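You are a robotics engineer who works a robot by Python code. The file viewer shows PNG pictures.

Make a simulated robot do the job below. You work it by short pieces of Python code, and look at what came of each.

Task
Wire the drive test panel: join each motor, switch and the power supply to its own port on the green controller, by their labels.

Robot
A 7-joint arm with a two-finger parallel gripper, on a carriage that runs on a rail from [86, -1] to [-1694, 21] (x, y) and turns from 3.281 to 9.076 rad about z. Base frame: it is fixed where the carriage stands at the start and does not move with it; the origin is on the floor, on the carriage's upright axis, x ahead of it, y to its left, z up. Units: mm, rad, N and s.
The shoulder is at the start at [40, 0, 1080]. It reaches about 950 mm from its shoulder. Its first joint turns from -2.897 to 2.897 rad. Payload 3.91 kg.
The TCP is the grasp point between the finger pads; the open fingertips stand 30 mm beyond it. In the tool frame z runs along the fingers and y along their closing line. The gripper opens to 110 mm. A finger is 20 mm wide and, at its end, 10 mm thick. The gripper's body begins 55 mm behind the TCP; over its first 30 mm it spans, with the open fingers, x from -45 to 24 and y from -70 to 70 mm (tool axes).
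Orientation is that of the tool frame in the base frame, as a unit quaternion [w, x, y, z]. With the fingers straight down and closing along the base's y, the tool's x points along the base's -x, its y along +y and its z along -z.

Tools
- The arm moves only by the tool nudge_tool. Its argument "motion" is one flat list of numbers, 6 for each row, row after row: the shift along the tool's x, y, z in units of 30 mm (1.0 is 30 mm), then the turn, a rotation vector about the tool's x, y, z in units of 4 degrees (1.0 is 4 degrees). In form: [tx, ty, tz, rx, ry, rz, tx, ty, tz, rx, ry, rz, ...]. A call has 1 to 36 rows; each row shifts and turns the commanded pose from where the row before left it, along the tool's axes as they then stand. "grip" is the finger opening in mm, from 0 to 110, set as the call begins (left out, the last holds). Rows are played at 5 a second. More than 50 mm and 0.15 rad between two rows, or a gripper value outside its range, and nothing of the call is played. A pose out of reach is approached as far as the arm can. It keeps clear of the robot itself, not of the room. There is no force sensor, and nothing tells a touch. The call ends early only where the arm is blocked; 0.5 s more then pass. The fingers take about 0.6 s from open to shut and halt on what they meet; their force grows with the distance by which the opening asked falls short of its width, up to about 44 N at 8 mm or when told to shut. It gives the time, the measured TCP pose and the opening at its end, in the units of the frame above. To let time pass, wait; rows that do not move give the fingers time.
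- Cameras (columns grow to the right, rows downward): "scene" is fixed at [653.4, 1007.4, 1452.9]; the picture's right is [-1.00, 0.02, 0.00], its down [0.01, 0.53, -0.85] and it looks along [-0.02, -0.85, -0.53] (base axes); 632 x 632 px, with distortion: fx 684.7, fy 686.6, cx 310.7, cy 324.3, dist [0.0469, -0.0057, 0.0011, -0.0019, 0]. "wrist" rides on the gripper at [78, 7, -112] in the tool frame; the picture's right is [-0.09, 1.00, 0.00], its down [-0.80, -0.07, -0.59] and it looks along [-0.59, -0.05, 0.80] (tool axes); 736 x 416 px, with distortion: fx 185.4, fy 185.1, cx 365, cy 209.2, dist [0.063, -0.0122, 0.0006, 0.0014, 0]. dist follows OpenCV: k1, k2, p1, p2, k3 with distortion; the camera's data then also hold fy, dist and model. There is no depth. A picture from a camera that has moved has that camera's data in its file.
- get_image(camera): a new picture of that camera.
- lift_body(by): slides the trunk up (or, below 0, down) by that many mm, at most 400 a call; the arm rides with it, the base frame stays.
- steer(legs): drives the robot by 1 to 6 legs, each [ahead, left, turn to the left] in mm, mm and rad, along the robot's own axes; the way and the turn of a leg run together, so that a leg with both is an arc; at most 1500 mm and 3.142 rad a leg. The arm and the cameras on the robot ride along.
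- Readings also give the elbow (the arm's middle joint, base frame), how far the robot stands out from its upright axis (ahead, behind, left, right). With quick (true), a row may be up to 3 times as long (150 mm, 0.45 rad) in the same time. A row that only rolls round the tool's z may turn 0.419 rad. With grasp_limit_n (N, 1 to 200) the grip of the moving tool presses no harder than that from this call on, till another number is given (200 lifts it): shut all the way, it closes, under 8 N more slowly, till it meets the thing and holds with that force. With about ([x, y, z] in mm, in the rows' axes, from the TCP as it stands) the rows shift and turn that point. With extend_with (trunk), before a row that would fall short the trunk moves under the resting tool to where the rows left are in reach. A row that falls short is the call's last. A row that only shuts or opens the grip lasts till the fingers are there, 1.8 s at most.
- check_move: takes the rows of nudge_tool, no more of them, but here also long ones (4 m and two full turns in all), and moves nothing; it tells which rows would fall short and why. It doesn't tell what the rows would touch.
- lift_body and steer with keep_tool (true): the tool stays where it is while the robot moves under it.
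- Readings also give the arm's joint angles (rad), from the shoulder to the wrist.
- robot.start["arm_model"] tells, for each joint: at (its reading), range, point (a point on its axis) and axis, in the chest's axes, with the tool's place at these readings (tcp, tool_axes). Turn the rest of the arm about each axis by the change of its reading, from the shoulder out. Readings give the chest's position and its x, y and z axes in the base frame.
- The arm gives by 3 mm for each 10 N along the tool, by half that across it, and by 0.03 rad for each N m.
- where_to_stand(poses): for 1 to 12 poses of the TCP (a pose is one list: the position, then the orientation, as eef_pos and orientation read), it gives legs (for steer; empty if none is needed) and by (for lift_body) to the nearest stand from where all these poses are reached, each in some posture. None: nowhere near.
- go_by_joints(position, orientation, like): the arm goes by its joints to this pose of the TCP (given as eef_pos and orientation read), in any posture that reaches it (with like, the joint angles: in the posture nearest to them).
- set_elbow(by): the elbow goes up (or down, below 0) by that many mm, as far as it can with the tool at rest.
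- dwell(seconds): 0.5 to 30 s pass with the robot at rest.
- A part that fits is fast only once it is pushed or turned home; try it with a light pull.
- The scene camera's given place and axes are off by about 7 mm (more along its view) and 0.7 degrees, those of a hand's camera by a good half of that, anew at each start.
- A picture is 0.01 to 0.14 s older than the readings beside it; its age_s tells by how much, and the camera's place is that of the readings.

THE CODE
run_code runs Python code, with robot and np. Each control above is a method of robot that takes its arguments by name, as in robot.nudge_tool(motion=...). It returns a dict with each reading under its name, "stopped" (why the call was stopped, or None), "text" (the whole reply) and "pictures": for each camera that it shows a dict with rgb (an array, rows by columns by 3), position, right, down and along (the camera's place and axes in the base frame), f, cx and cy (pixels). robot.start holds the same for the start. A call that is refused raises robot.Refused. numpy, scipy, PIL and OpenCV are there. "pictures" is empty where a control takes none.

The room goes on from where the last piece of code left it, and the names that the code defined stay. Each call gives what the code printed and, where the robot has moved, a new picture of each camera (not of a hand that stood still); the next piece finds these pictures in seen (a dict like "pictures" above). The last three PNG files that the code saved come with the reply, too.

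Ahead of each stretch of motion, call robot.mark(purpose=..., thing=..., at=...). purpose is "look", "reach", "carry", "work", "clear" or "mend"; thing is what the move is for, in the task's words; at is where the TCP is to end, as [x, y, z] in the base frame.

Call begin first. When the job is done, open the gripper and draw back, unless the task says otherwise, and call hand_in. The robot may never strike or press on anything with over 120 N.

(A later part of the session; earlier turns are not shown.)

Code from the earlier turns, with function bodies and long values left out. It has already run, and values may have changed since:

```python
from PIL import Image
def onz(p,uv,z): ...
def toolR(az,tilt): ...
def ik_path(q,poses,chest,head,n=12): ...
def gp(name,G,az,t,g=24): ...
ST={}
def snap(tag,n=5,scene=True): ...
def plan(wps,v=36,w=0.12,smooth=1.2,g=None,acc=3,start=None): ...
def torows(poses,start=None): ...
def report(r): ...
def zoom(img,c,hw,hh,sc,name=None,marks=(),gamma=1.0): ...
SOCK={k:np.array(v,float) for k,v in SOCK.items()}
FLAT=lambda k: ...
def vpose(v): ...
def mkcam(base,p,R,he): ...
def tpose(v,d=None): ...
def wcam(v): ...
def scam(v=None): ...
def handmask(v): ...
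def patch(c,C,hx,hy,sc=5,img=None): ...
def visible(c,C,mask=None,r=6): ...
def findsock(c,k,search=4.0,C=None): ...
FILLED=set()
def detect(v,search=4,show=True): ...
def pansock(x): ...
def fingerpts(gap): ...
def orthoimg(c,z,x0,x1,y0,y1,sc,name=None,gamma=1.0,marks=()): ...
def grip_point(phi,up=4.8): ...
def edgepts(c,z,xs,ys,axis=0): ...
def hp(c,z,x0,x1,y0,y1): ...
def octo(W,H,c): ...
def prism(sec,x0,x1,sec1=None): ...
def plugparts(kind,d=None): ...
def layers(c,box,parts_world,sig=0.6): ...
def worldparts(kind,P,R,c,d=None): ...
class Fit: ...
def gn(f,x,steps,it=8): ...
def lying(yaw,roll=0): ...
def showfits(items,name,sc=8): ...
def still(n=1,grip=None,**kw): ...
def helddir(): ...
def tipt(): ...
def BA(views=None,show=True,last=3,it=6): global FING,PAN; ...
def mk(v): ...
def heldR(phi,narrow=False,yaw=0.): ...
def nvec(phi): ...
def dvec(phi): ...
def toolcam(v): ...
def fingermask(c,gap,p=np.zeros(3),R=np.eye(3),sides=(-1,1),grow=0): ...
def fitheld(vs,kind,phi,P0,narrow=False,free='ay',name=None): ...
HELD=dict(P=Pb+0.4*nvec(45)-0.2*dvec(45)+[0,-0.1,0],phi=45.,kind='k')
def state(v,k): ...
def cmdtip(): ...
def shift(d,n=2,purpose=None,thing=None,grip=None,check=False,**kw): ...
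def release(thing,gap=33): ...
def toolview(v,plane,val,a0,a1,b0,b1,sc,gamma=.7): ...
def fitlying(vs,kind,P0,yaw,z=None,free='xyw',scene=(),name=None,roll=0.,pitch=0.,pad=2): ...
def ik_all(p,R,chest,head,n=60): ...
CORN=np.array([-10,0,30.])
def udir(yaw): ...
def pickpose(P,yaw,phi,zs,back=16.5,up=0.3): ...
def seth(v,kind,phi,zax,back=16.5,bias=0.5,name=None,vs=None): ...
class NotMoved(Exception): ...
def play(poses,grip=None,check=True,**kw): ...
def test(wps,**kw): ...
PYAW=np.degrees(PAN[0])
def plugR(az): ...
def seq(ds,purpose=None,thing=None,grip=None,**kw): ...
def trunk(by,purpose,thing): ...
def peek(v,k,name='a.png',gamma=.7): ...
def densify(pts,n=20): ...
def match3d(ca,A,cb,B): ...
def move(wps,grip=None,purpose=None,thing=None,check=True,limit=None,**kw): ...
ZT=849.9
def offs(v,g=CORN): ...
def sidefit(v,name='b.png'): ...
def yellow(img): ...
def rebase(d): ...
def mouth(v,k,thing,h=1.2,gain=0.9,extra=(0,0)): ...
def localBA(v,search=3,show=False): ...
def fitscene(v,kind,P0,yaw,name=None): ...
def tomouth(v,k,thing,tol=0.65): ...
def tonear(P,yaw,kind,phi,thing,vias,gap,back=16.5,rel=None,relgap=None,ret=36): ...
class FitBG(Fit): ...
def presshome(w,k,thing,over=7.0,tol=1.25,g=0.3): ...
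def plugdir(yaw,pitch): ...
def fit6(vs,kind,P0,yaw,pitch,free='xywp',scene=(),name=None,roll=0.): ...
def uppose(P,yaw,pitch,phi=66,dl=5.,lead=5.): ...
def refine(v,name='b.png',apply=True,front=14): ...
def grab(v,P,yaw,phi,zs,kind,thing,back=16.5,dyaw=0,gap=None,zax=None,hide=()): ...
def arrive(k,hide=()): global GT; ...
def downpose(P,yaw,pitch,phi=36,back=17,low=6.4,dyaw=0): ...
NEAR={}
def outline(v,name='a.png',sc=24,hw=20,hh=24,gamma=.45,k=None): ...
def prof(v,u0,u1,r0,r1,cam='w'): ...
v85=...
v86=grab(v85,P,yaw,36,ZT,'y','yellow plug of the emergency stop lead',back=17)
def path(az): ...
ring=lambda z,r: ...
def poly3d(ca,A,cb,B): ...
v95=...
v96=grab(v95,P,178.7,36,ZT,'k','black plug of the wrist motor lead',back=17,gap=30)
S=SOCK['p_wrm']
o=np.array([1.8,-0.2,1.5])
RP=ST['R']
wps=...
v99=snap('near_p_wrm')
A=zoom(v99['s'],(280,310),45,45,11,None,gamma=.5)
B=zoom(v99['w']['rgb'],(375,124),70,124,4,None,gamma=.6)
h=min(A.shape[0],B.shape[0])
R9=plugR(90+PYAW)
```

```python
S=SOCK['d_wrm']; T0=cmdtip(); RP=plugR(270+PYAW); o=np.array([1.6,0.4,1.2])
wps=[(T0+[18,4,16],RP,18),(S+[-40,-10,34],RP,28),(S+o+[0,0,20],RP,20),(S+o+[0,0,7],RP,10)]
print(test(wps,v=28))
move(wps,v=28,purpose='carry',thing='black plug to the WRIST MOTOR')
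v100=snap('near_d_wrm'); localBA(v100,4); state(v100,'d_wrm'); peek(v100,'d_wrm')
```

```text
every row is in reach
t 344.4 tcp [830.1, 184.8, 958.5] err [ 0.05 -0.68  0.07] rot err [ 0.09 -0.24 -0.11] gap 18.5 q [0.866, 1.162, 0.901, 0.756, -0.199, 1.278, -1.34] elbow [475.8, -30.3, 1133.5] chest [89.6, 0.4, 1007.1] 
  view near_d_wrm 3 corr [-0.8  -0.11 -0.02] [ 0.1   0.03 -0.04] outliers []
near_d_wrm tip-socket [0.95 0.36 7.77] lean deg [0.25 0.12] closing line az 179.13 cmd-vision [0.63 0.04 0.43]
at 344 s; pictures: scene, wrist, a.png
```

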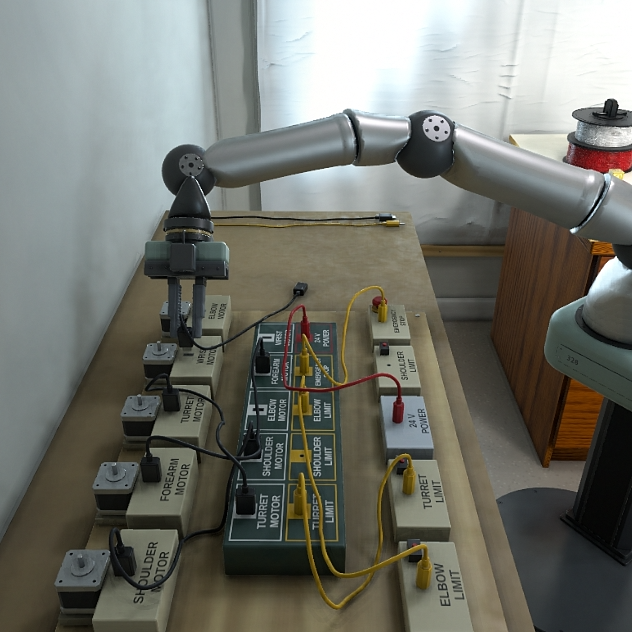

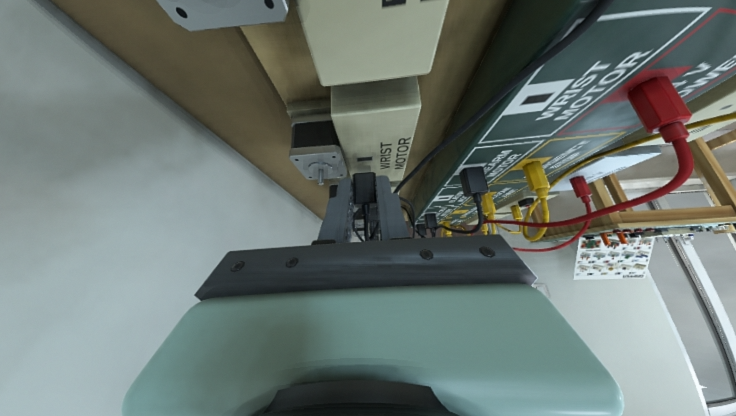

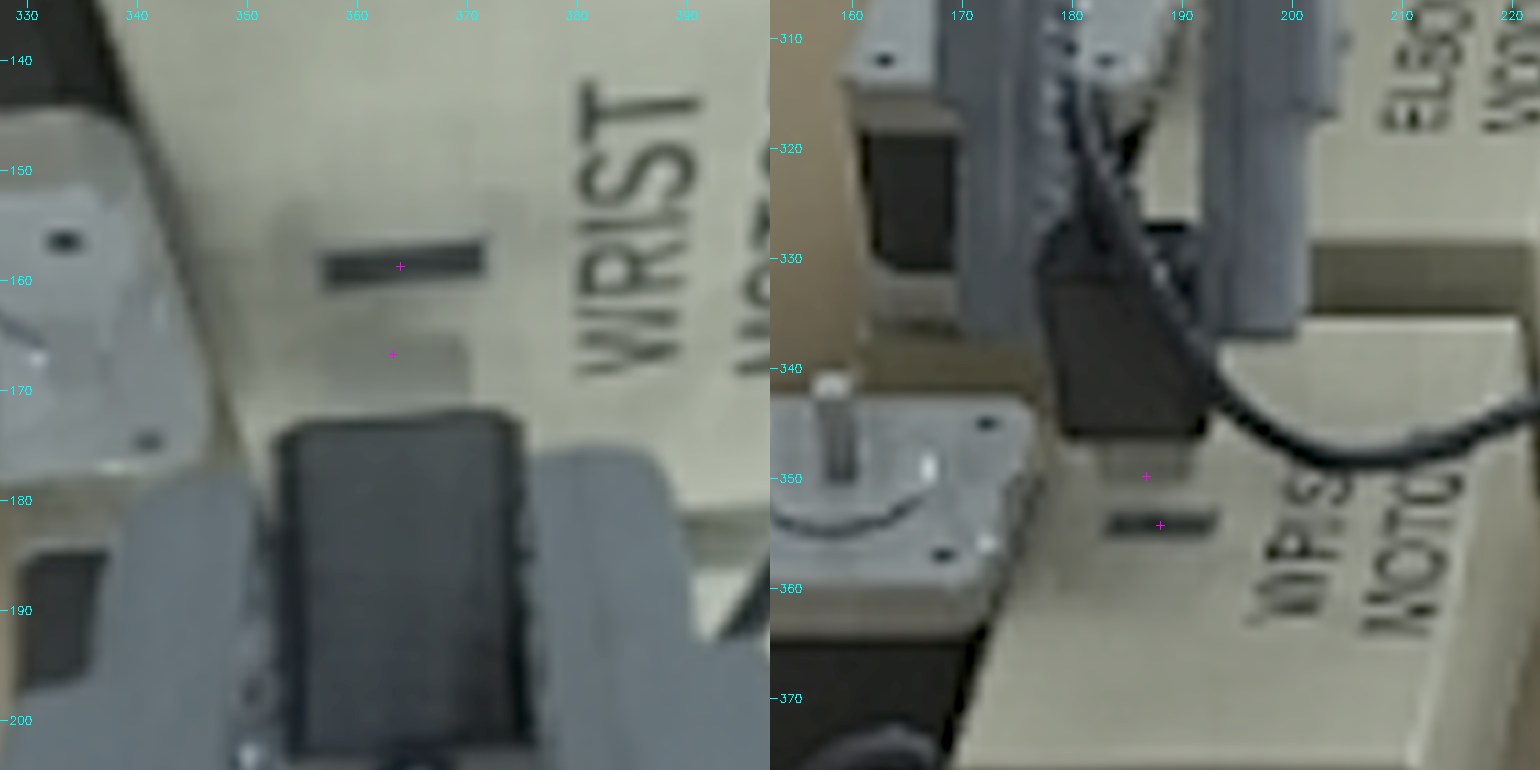

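```python
v101=mouth(v100,'d_wrm','black plug to the WRIST MOTOR',h=1.8,gain=0.45)
```

```text
near_d_wrm tip-socket [0.95 0.36 7.77] lean deg [0.25 0.12] closing line az 179.13 cmd-vision [0.63 0.04 0.43]
t 345.3 tcp [828.9, 184.8, 952.2] err [-0.72 -0.52 -0.26] rot err [ 0.06 -0.37 -0.23] gap 18.6 q [0.871, 1.166, 0.899, 0.773, -0.199, 1.26, -1.344] elbow [477.5, -31.6, 1132.8] chest [89.4, 0.4, 1007.1] 
  view mouth_d_wrm 2 corr [-0.22 -0.49  0.06] [0.03 0.01 0.02] outliers []
mouth_d_wrm tip-socket [0.55 0.05 1.57] lean deg [0.34 0.04] closing line az 179.13 cmd-vision [0.61 0.17 0.66]
at 345 s; pictures: scene, wrist, a.png
```

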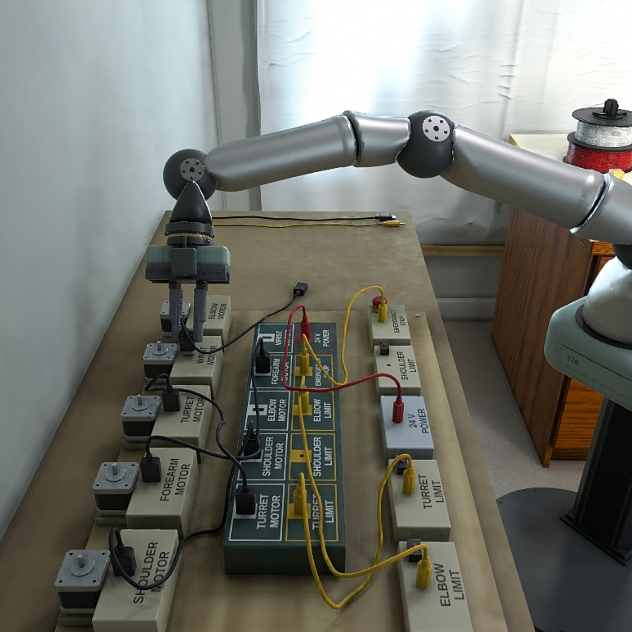

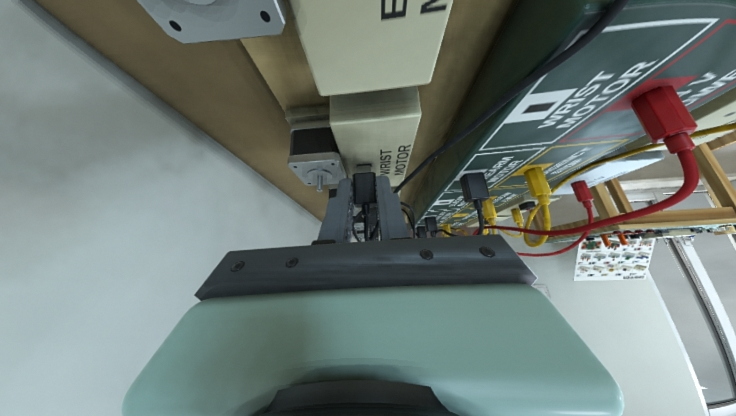

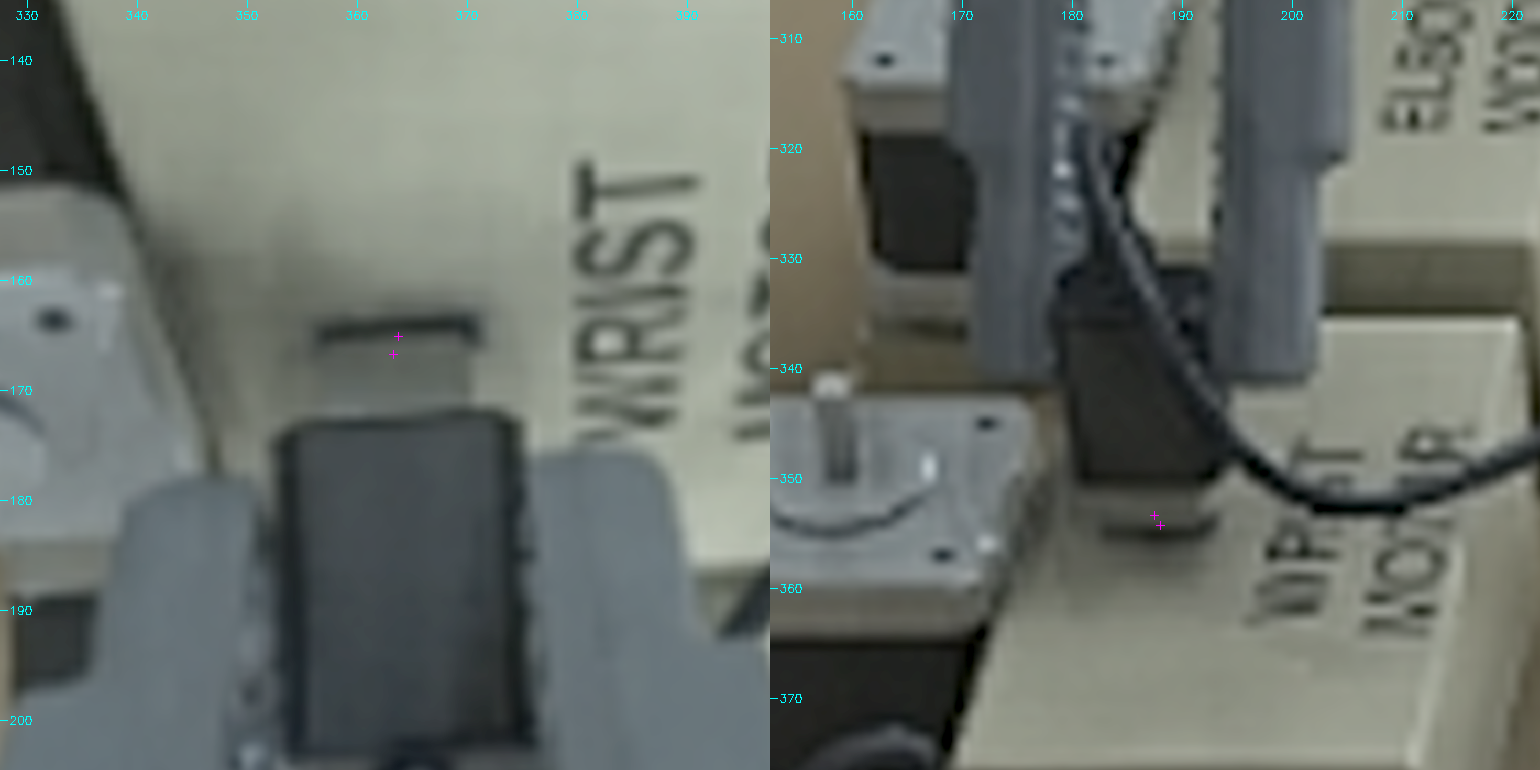

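```python
v102=presshome(v101,'d_wrm','the black plug in the WRIST MOTOR',over=7,g=0.4)
Pf=onz(scam(v102),(302,286),ZT+6.4)[0]; print(Pf)
print(fit6([],'k',Pf+[0,0,0.5],255,5,free='xywp',scene=[v102],name='c.png')[:3])
zoom(v102['s'],(290,298),30,25,16,'b.png',gamma=.6)
```

```text
t 346.3 tcp [828.8, 184.7, 948.7] err [-0.6  -0.6   3.81] rot err [ 0.6  -0.45 -0.  ] gap 18.6 q [0.878, 1.171, 0.902, 0.784, -0.195, 1.248, -1.354] elbow [480.8, -33.6, 1131.9] chest [89.1, 0.4, 1007.2] 
  view half_d_wrm 2 corr [ 0.11 -0.17 -0.71] [-0.01 -0.03  0.03] outliers []
half_d_wrm tip-socket [ 0.51 -0.04 -2.93] lean deg [0.48 0.54] closing line az 179.26 cmd-vision [ 0.43  0.24 -2.41]
t 348.1 tcp [828.1, 183.9, 941.6] err [-1.3  -1.4  -2.19] rot err [ 0.42 -0.42 -0.08] gap 18.6 q [0.88, 1.173, 0.897, 0.792, -0.195, 1.239, -1.356] elbow [479.3, -36.0, 1128.2] chest [89.5, 0.5, 1006.9] 
  view pull_d_wrm 2 corr [ 0.24  0.24 -0.09] [ 0.02 -0.01  0.02] outliers []
pull_d_wrm tip-socket [ 0.24 -0.02 -8.51] lean deg [0.41 0.42] closing line az 179.17 cmd-vision [0.7  0.22 2.07]
depth 8.51 (home 8.3), shift in grip 0.28, pull 1.4 mm
[668.91 -90.58 856.3 ]
front [668.57 -90.84 856.8 ] yaw 254.5 pitch 2.4 roll 0.0 rms 0.65
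(array([668.57, -90.84, 856.8 ]), np.float64(254.50738745185353), np.float64(2.399783762150872))
at 348 s; pictures: scene, wrist, a.png, c.png, b.png
```

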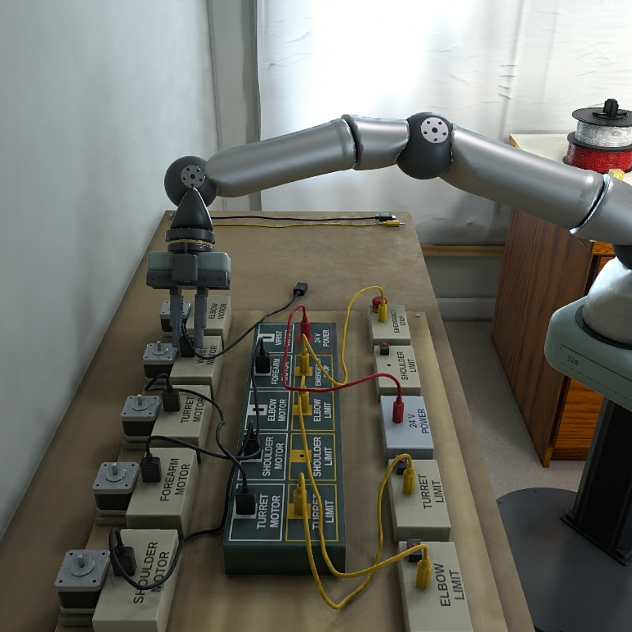

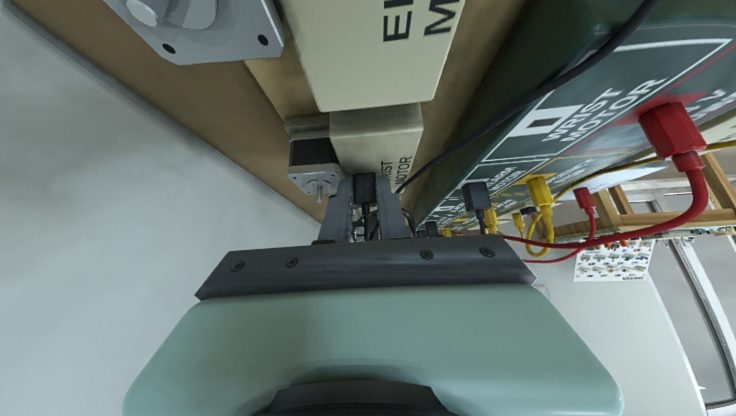

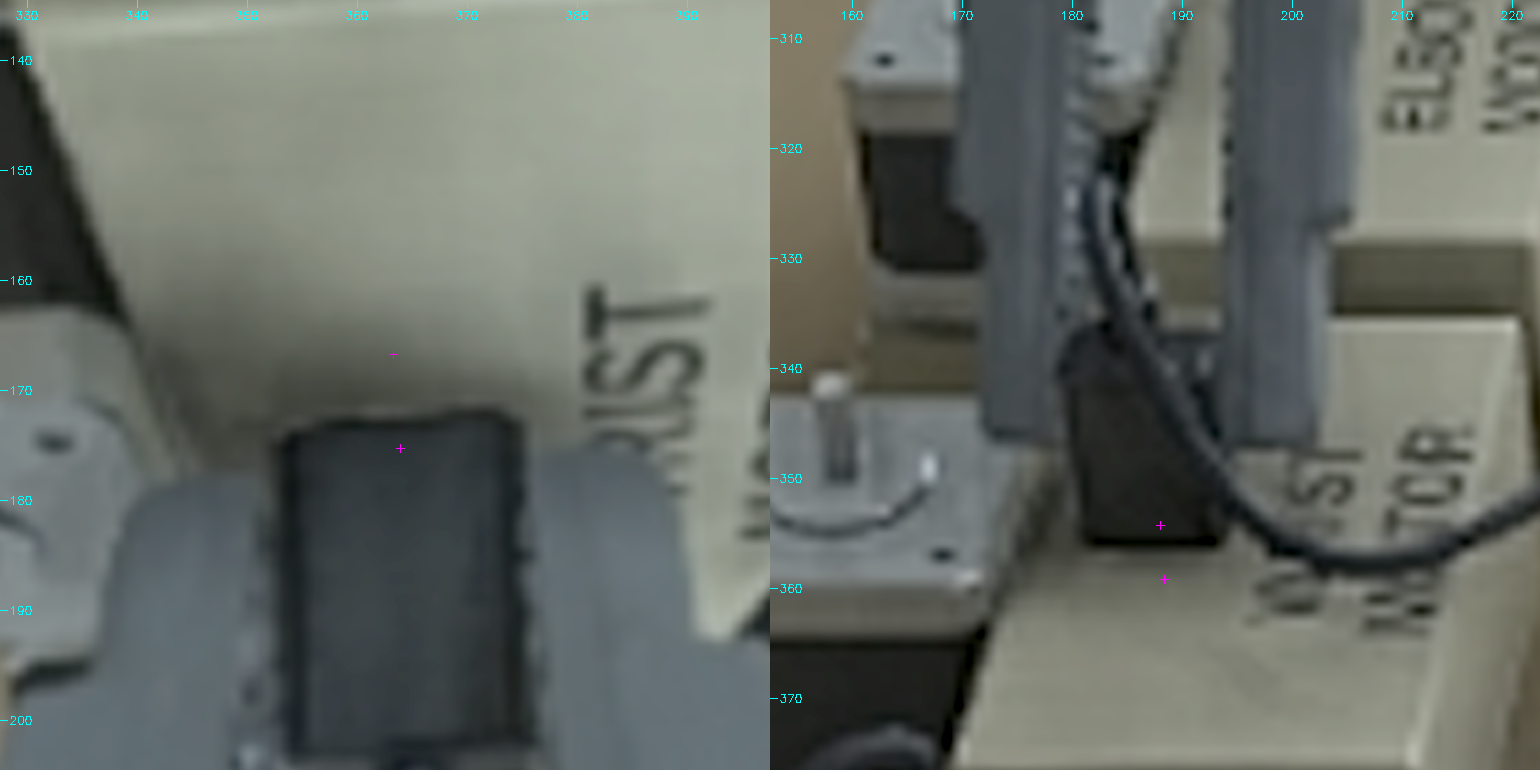

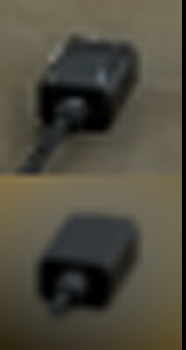

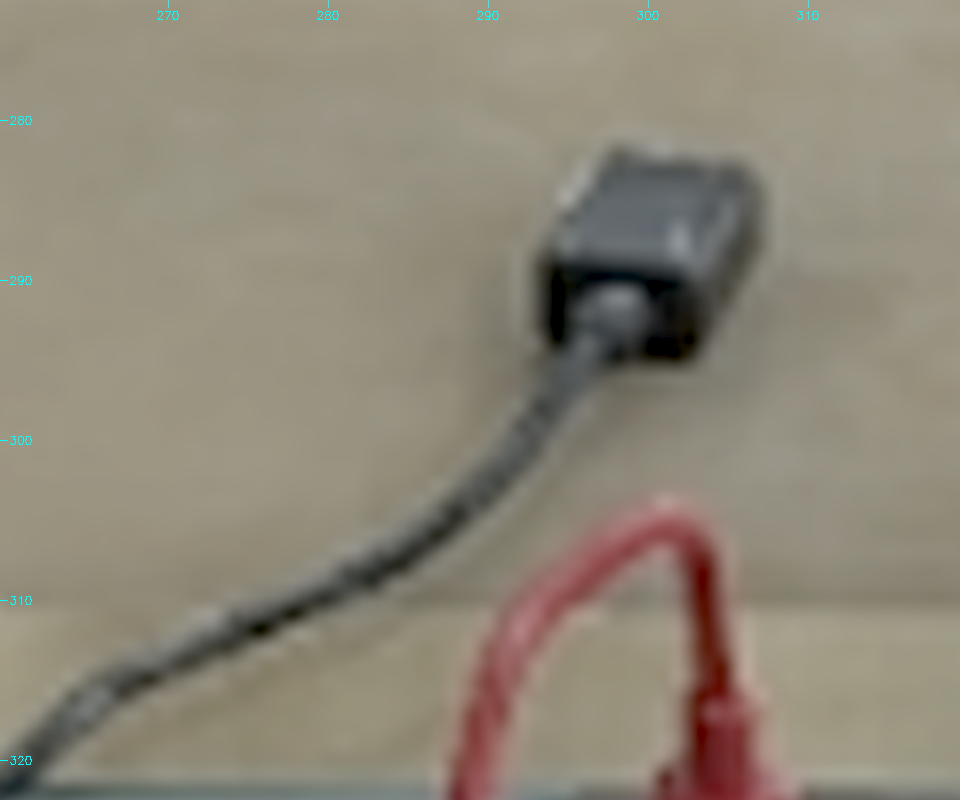

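```python
vias=[(np.array([805,105,1000.]),toolR(268,-20)),(np.array([730,0,985.]),toolR(261,20))]
v103,P,yaw=tonear(np.array([668.6,-90.8,ZT+6.4]),254.5,'k',36,'free black plug of the wrist motor lead',vias,32,back=17,rel='black plug in the WRIST MOTOR',relgap=32,ret=42)
print(fit6([v103],'k',P+[0,0,0.4],yaw,2,free='xyzwp',scene=[v102],name='b.png')[:3])
```

```text
t 348.8 tcp [826.8, 183.3, 942.2] err [-2.6  -2.   -1.59] rot err [-0.17 -0.49 -0.1 ] gap 31.4 q [0.88, 1.168, 0.894, 0.801, -0.199, 1.237, -1.353] elbow [480.0, -35.5, 1132.7] chest [89.4, 0.4, 1007.1] 
t 353.2 tcp [676.7, -55.7, 899.1] err [-2.16 -1.9  -0.82] rot err [-0.11 -0.18 -0.09] gap 31.4 q [0.675, 0.867, 0.274, 1.445, -1.014, 1.532, -0.684] elbow [436.9, 20.8, 1222.5] chest [89.4, 0.4, 1007.1] 
front [668.97 -94.55 856.3 ] yaw 254.8 pitch 0.0 roll 0.0 rms 0.65
front [668.83 -95.02 855.41] yaw 254.5 pitch -0.0 roll 0.0 rms 0.65
(array([668.83, -95.02, 855.41]), np.float64(254.48852612407413), np.float64(-0.005839290959950727))
at 353 s; pictures: scene, wrist, a.png, b.png
```

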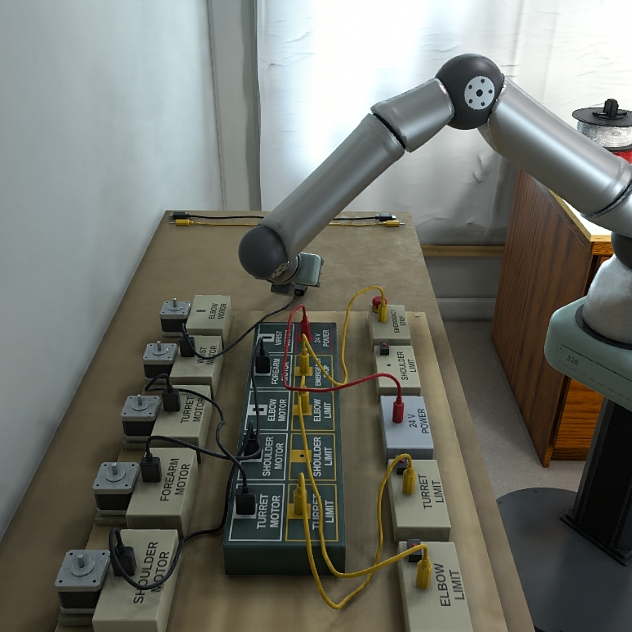

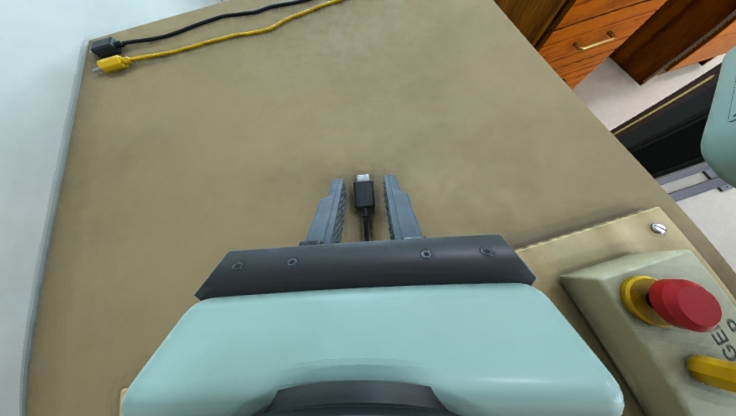

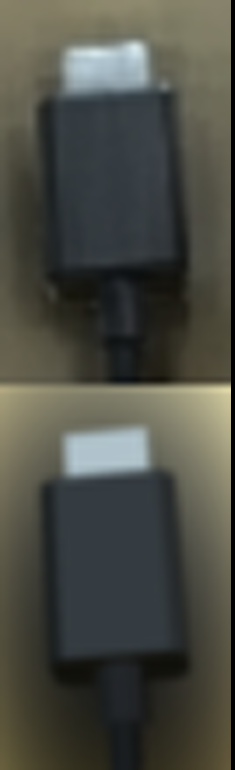

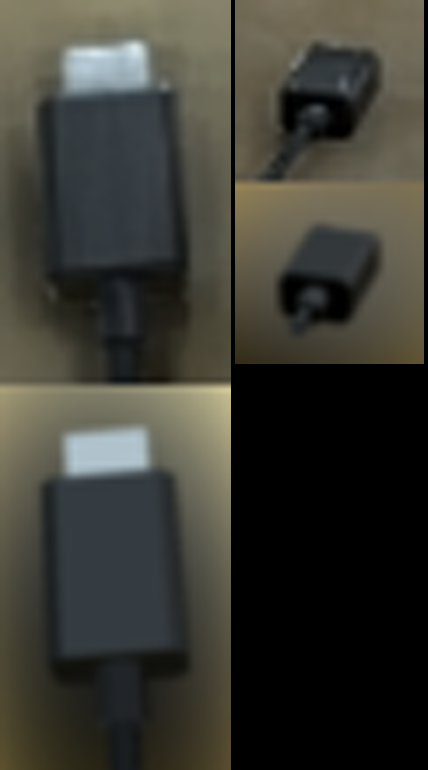

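```python
v104=grab(v103,P,yaw,36,ZT,'k','free black plug of the wrist motor lead',back=17)
GT=tipt(); T0=cmdtip(); S=SOCK['p_wrm']; RP=plugR(270+PYAW); print(T0,HELD); o=np.array([1.5,0.5,1.5])
wps=[(T0+[2,8,60],toolR(255,50),24),((694,-25,1000),toolR(258,16)),((742,105,1105),toolR(265,-22)),((764,165,1055),toolR(269,-36)),((755,162,975),RP,26),(S+o+[8,0,32],RP,20),(S+o+[0,0,7],RP,12)]
print(test(wps,v=42,w=0.135))
assert abs(HELD['P'][2]-38.8)<2.5
move(wps,v=42,w=0.135,purpose='carry',thing='black plug to the WRIST MOTOR port')
v105=arrive('p_wrm')
```

```text
t 354.6 tcp [679.2, -59.5, 875.6] err [ 0.27 -0.23 -0.94] rot err [-0.14  0.12 -0.01] gap 31.9 q [0.689, 0.908, 0.288, 1.443, -1.042, 1.517, -0.66] elbow [441.8, 17.6, 1212.1] chest [90.8, -0.3, 1005.8] 
t 355.2 tcp [679.2, -59.7, 875.5] err [ 0.27 -0.43 -1.04] rot err [-0.22  0.06  0.03] gap 18.8 q [0.688, 0.909, 0.288, 1.443, -1.042, 1.518, -0.658] elbow [443.9, 17.3, 1211.3] chest [90.8, -0.3, 1005.7] 
corner z 849.5 delta 6.96 phi 35.8 front [ 5.8   0.15 40.  ] ahead of corner 17.4 0.8
[ 667.1  -102.32  857.58] {'P': array([ 5.76,  0.14, 40.12]), 'phi': np.float64(35.79032969437695), 'kind': 'k', 'narrow': False}
every row is in reach
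t 360.5 tcp [720.4, 139.0, 956.6] err [-0.66 -1.04 -2.94] rot err [-0.2  -0.21 -0.18] gap 18.8 q [1.178, 0.867, 0.902, 1.436, -0.028, 0.981, -1.429] elbow [397.6, -109.2, 1234.3] chest [91.1, -0.5, 1005.6] 
  view near_p_wrm 3 corr [-0.52  0.19  0.05] [-0.04  0.03 -0.06] outliers []
refine h -0.31 delta 6.55 front [ 5.61  0.15 40.45] cost [66. 45. 31. 20.  9.  1.  2. 15. 34. 53. 70. 83. 93.]
near_p_wrm tip-socket [0.96 0.1  4.95] lean deg [ 0.22 -0.15] closing line az 179.01 cmd-vision [0.52 0.71 3.37]
at 361 s; pictures: scene, wrist, c.png, b.png, a.png
```

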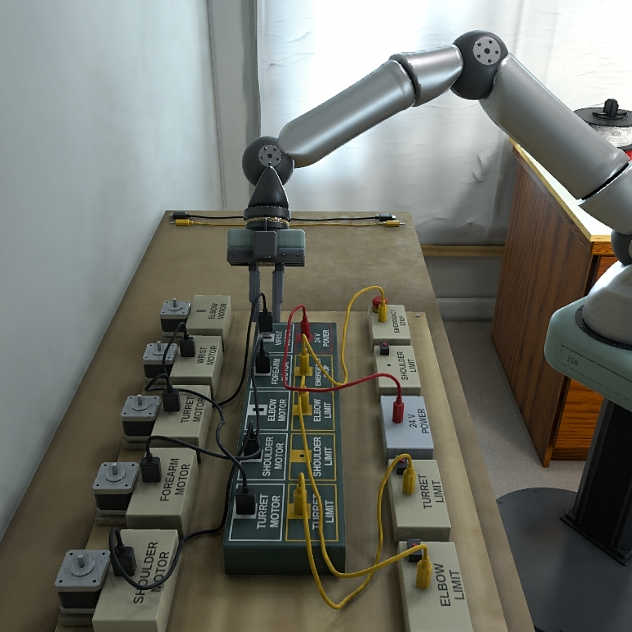

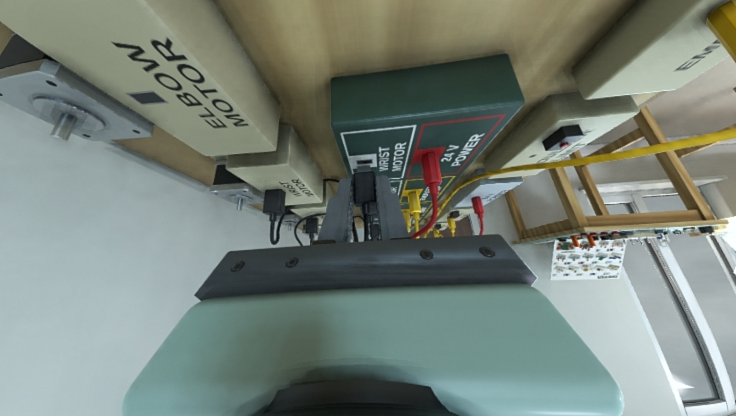

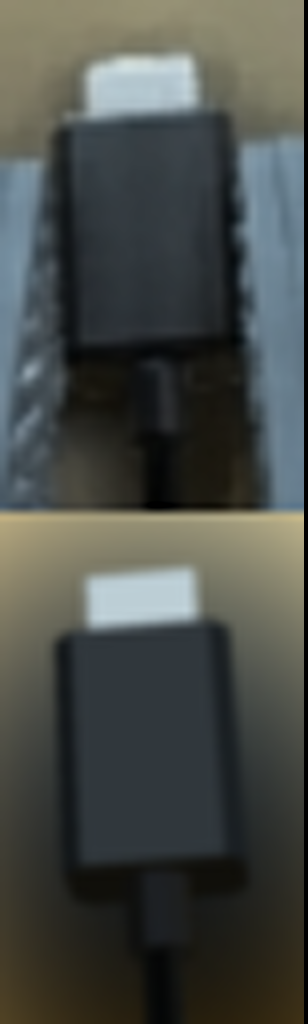

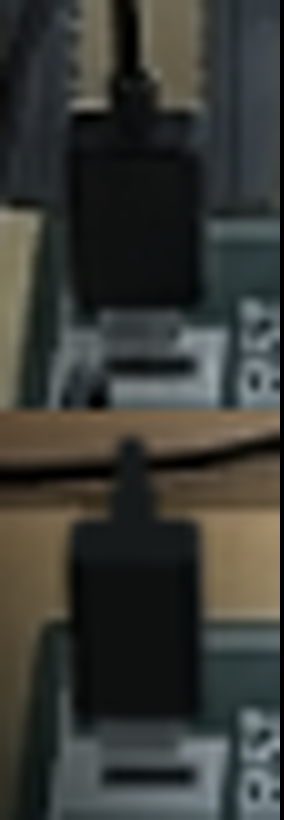

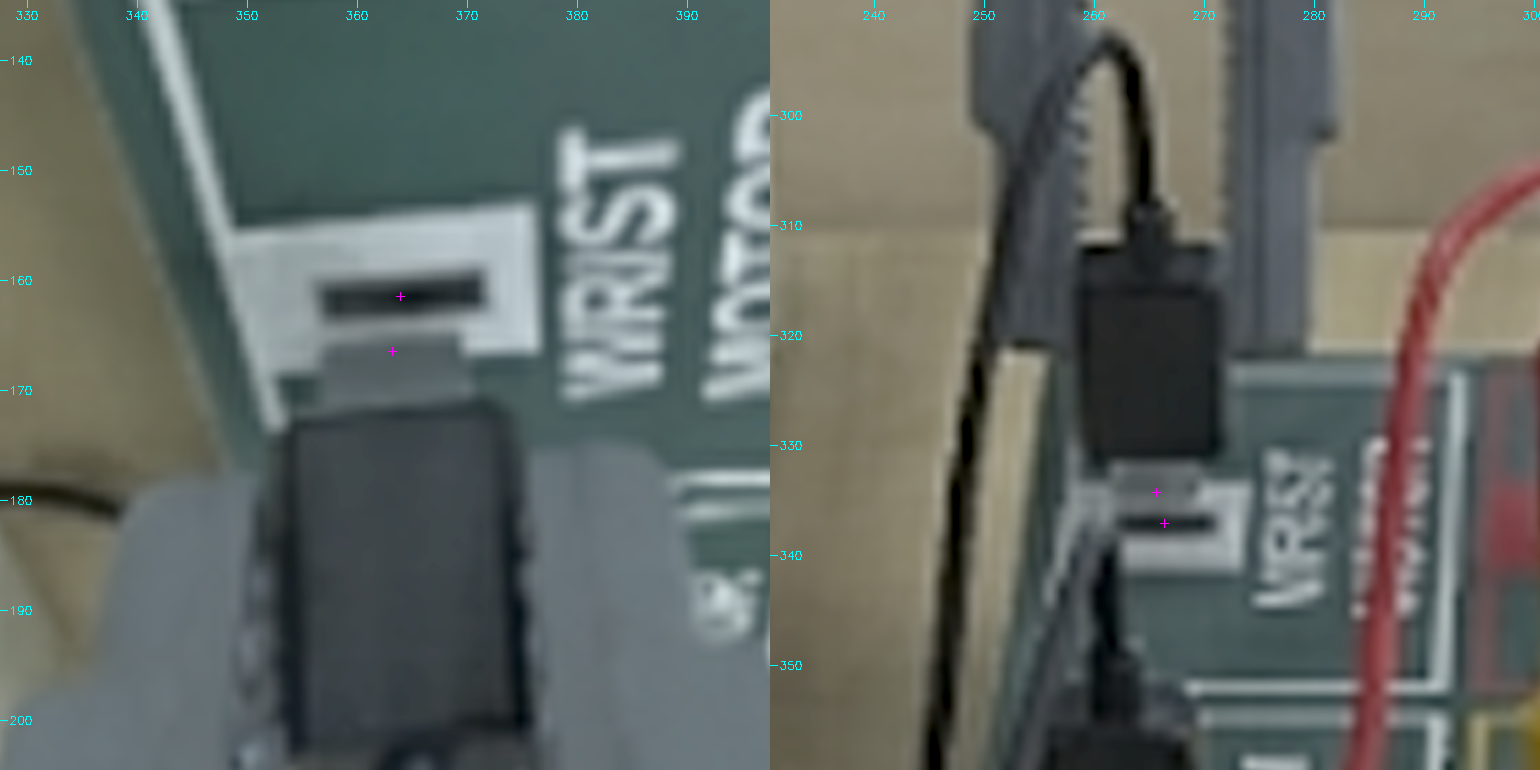

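```python
v106=mouth(v105,'p_wrm','black plug to the WRIST MOTOR port',h=1.0,gain=0.7)
```

```text
near_p_wrm tip-socket [0.96 0.1  4.95] lean deg [ 0.22 -0.15] closing line az 179.01 cmd-vision [0.52 0.71 3.37]
t 361.2 tcp [721.4, 139.7, 953.0] err [ 1.02 -0.27 -2.59] rot err [-0.13 -0.09 -0.31] gap 18.8 q [1.178, 0.869, 0.901, 1.438, -0.03, 0.976, -1.431] elbow [400.0, -109.0, 1233.2] chest [91.1, -0.4, 1005.6] 
  view mouth_p_wrm 2 corr [-0.29 -0.54  0.56] [-0.02  0.01  0.06] outliers []
mouth_p_wrm tip-socket [1.3  0.32 2.42] lean deg [ 0.2  -0.01] closing line az 179.05 cmd-vision [-0.49  0.41  1.96]
at 361 s; pictures: scene, wrist, a.png
```

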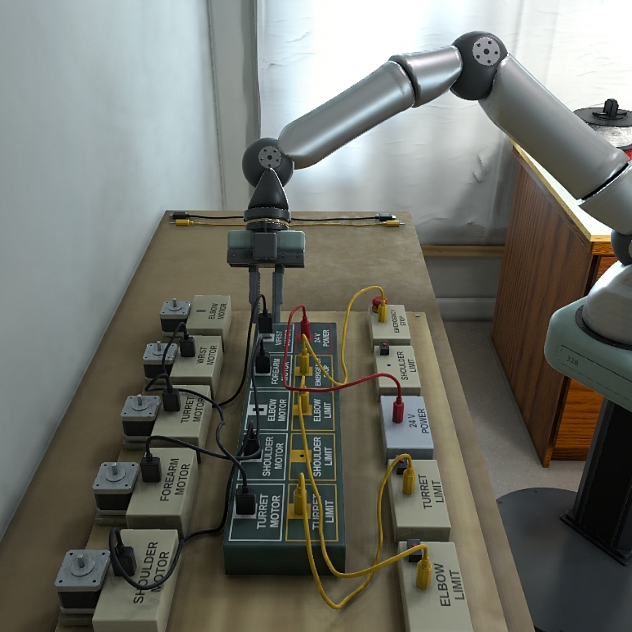

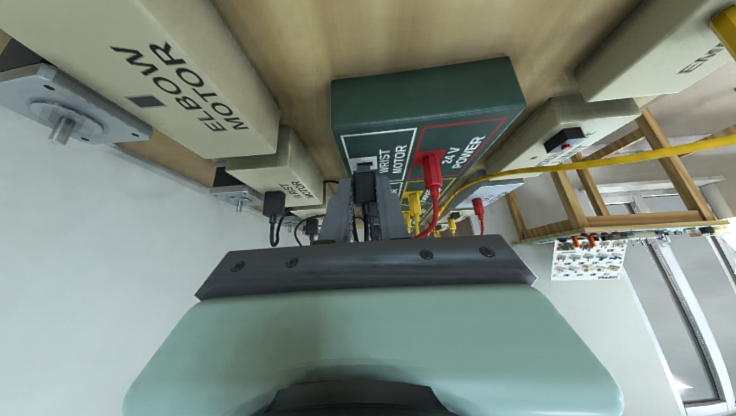

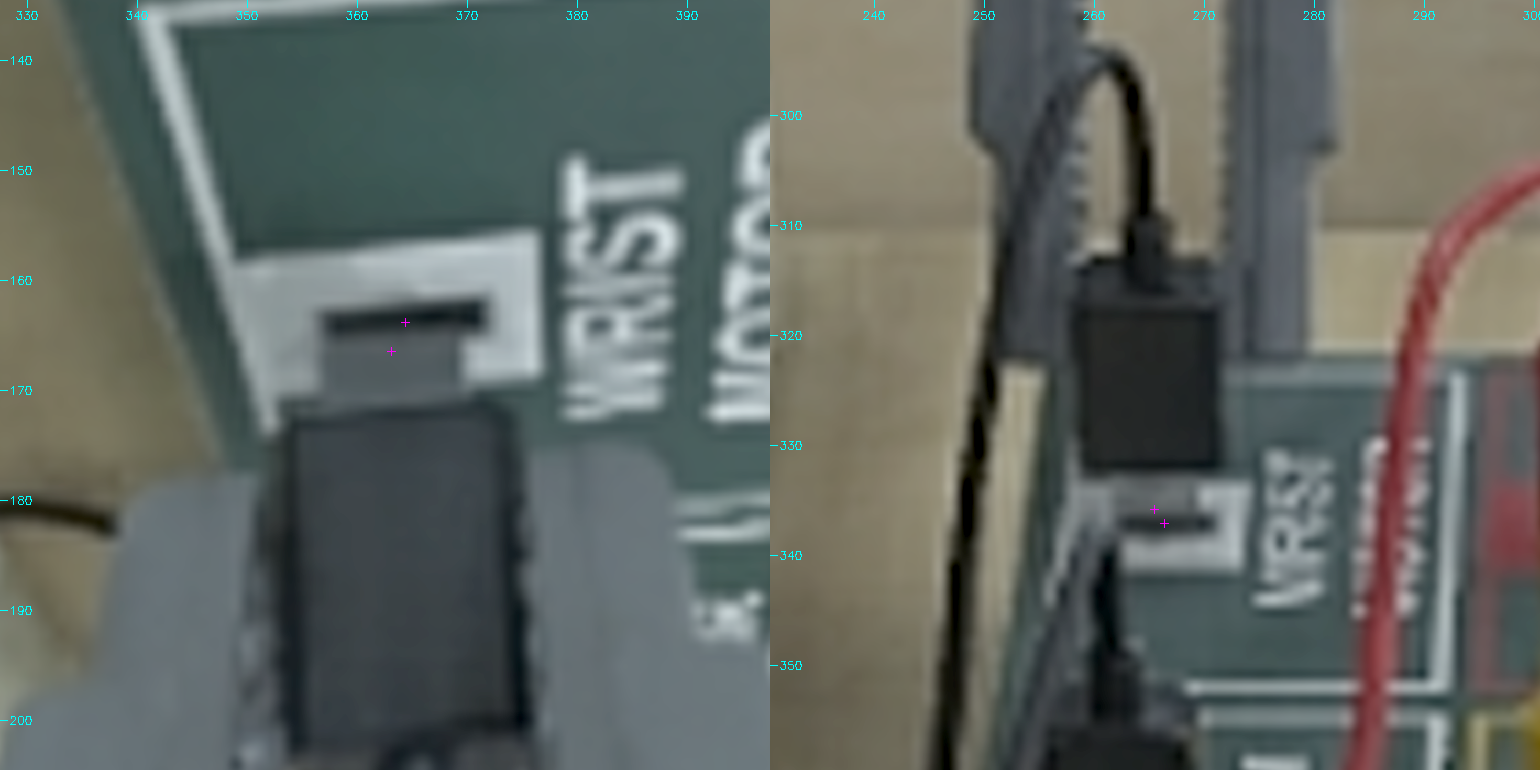

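```python
v107=presshome(v106,'p_wrm','the black plug in the WRIST MOTOR port',over=7.5,tol=1.5,g=0.8)
```

```text
t 362.1 tcp [720.0, 139.2, 948.6] err [ 0.65 -0.52  1.42] rot err [ 0.21 -0.42 -0.33] gap 18.8 q [1.183, 0.876, 0.901, 1.45, -0.03, 0.958, -1.438] elbow [398.1, -109.0, 1229.5] chest [90.9, -0.5, 1005.7] 
  view half_p_wrm 2 corr [-0.36 -0.   -0.12] [-0.01 -0.01  0.04] outliers []
half_p_wrm tip-socket [ 0.11  0.2  -2.99] lean deg [0.43 0.19] closing line az 178.93 cmd-vision [-0.34  0.27 -1.06]
t 364.0 tcp [718.7, 138.9, 943.4] err [-0.65 -0.82 -2.68] rot err [ 0.03 -0.24 -0.36] gap 18.8 q [1.182, 0.878, 0.895, 1.457, -0.031, 0.949, -1.44] elbow [398.3, -112.0, 1228.1] chest [90.1, -1.0, 1004.2] 
  view pull_p_wrm 2 corr [ 0.12 -0.08  0.35] [-0.03 -0.05  0.05] outliers []
pull_p_wrm tip-socket [-0.18  0.16 -8.42] lean deg [0.34 0.01] closing line az 178.87 cmd-vision [-0.05  0.31  3.28]
depth 8.42 (home 8.3), shift in grip -0.38, pull 1.3 mm
at 364 s; pictures: scene, wrist, a.png
```

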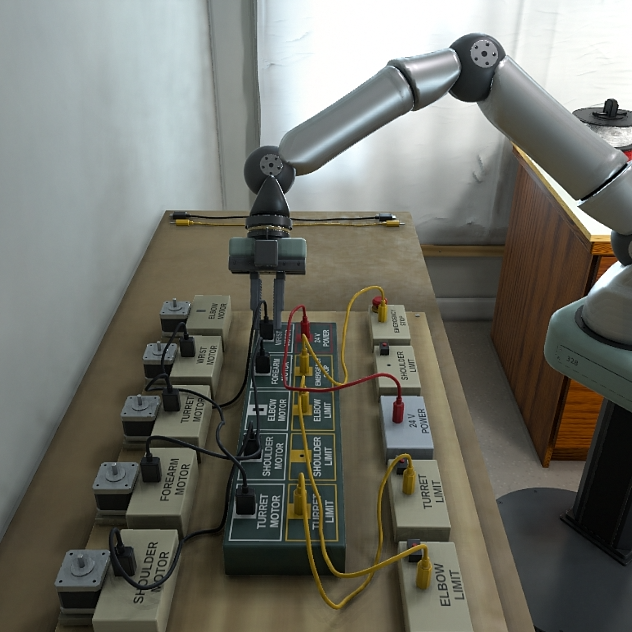

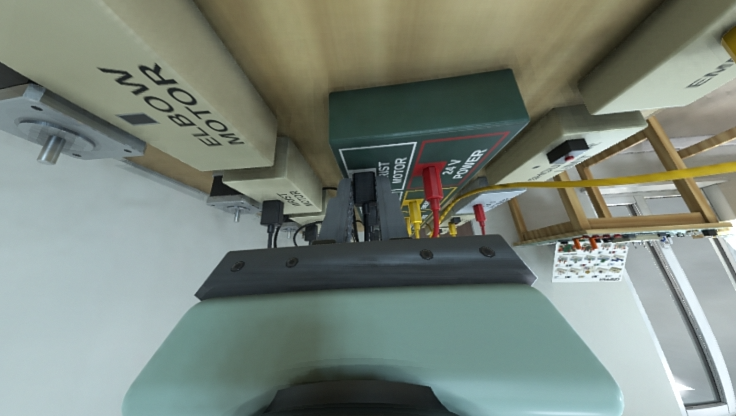

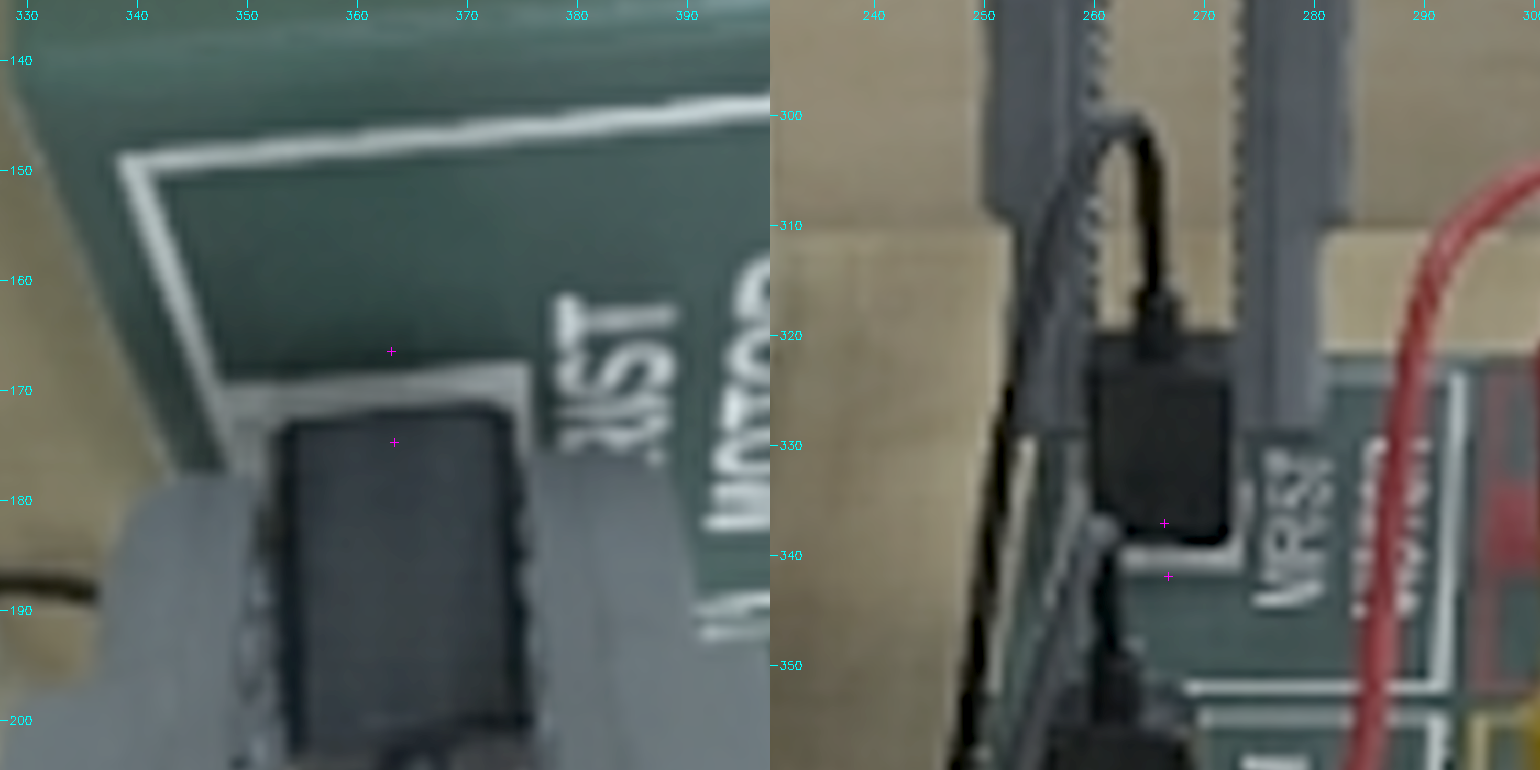

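```python
P1,y1=fitlying([v96,v86,v85],'y',np.array([460.4,-373.5,ZT+6.4]),178,name='a.png')
P0,y0=fitlying([v96,v95,v86],'k',NEAR['L0'][1],178,name='b.png')
G0=ST['p']+ST['R']@CORN; z=ST['R'][:,2]
vias=[(np.array([690,50,1010.]),toolR(255,-18)),(np.array([590,-170,1010.]),toolR(215,22))]
for Pq,yq in ((P1,y1),(P0,y0)):
  for phi in (36,40,44):
    C,R=pickpose(Pq,yq,phi,ZT,back=17)
    print(phi,test([(G0-40*z+[0,0,4],ST['R'],14)]+vias+[(C-8*udir(yq)+[0,0,75],toolR(yq+3,86-phi)),(C-3*udir(yq)+[0,0,24],R,18),(C,R)],g=CORN,v=42,w=0.135)[:200])
```

```text
front [ 461.66 -373.51  856.3 ] yaw 179.6 pitch 0.0 roll 0.0 rms 0.86
front [ 473.95 -408.29  856.3 ] yaw 179.0 pitch 0.0 roll 0.0 rms 0.82
36 every row is in reach
40 every row is in reach
44 every row is in reach
36 every row is in reach
40 every row is in reach
44 every row is in reach
at 364 s; pictures: scene, wrist, a.png, b.png
```

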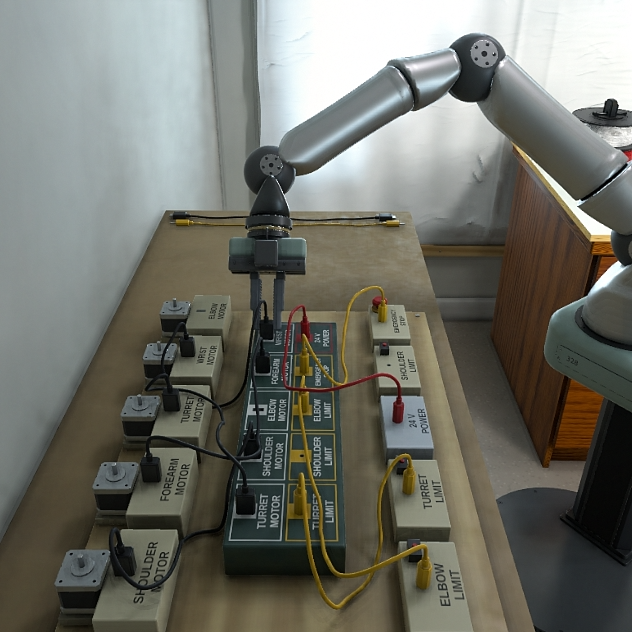

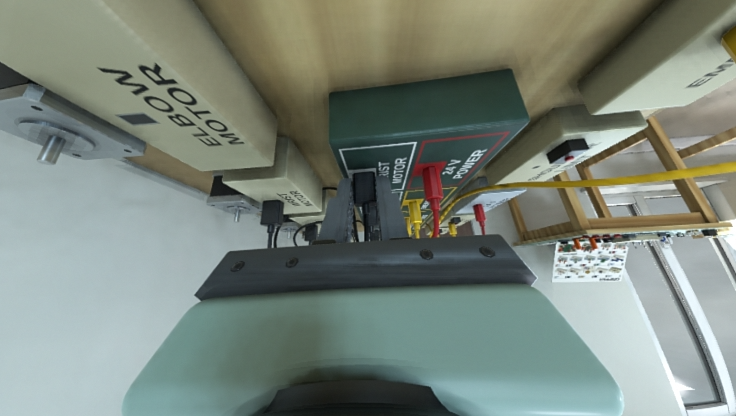

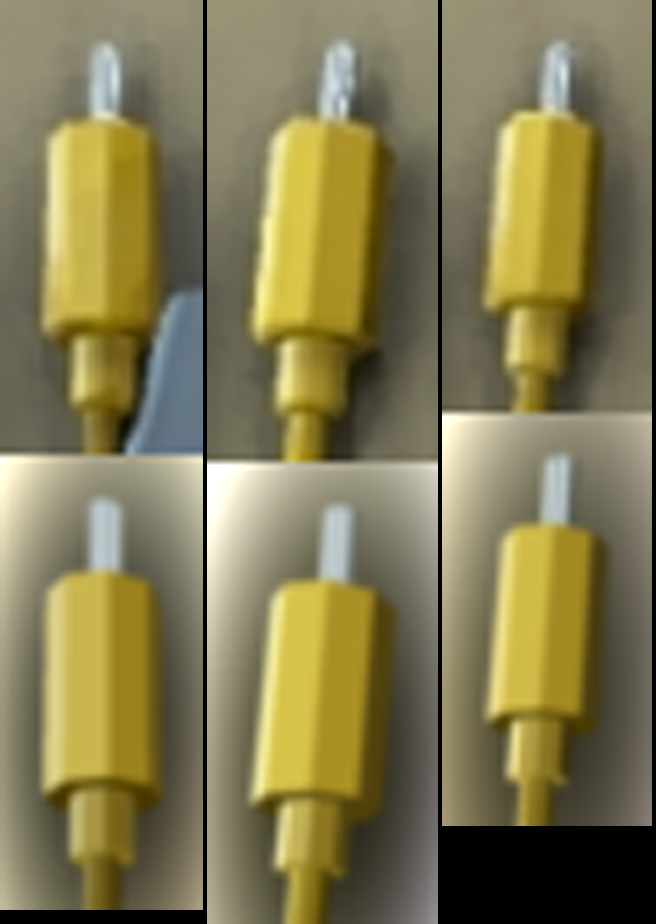

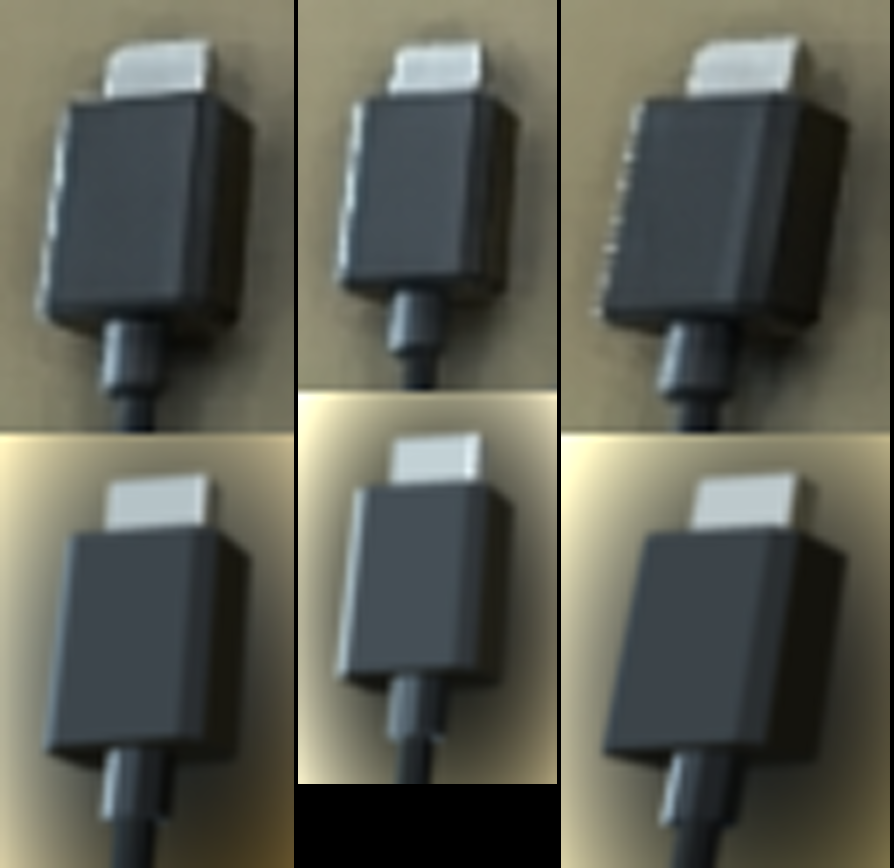

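```python
v108,P,yaw=tonear(P1,y1,'y',36,'yellow plug of the shoulder limit lead',vias,25,back=17,rel='black plug in the WRIST MOTOR port',relgap=25,ret=40)
```

```text
t 364.6 tcp [717.8, 137.2, 943.3] err [-1.55 -2.52 -2.78] rot err [ 0.05 -0.37  0.02] gap 24.6 q [1.183, 0.88, 0.899, 1.456, -0.033, 0.956, -1.447] elbow [400.8, -114.4, 1229.9] chest [89.7, -1.0, 1004.4] 
t 370.0 tcp [499.2, -374.1, 898.2] err [-0.85 -0.35 -1.72] rot err [ 0.05 -0.26  0.21] gap 24.6 q [1.311, 1.026, 0.087, 1.082, -0.567, 1.854, -0.517] elbow [393.8, -190.8, 1172.4] chest [91.4, -1.4, 1005.3] 
front [ 460.62 -373.25  856.3 ] yaw 179.7 pitch 0.0 roll 0.0 rms 0.95
at 370 s; pictures: scene, wrist, a.png
```

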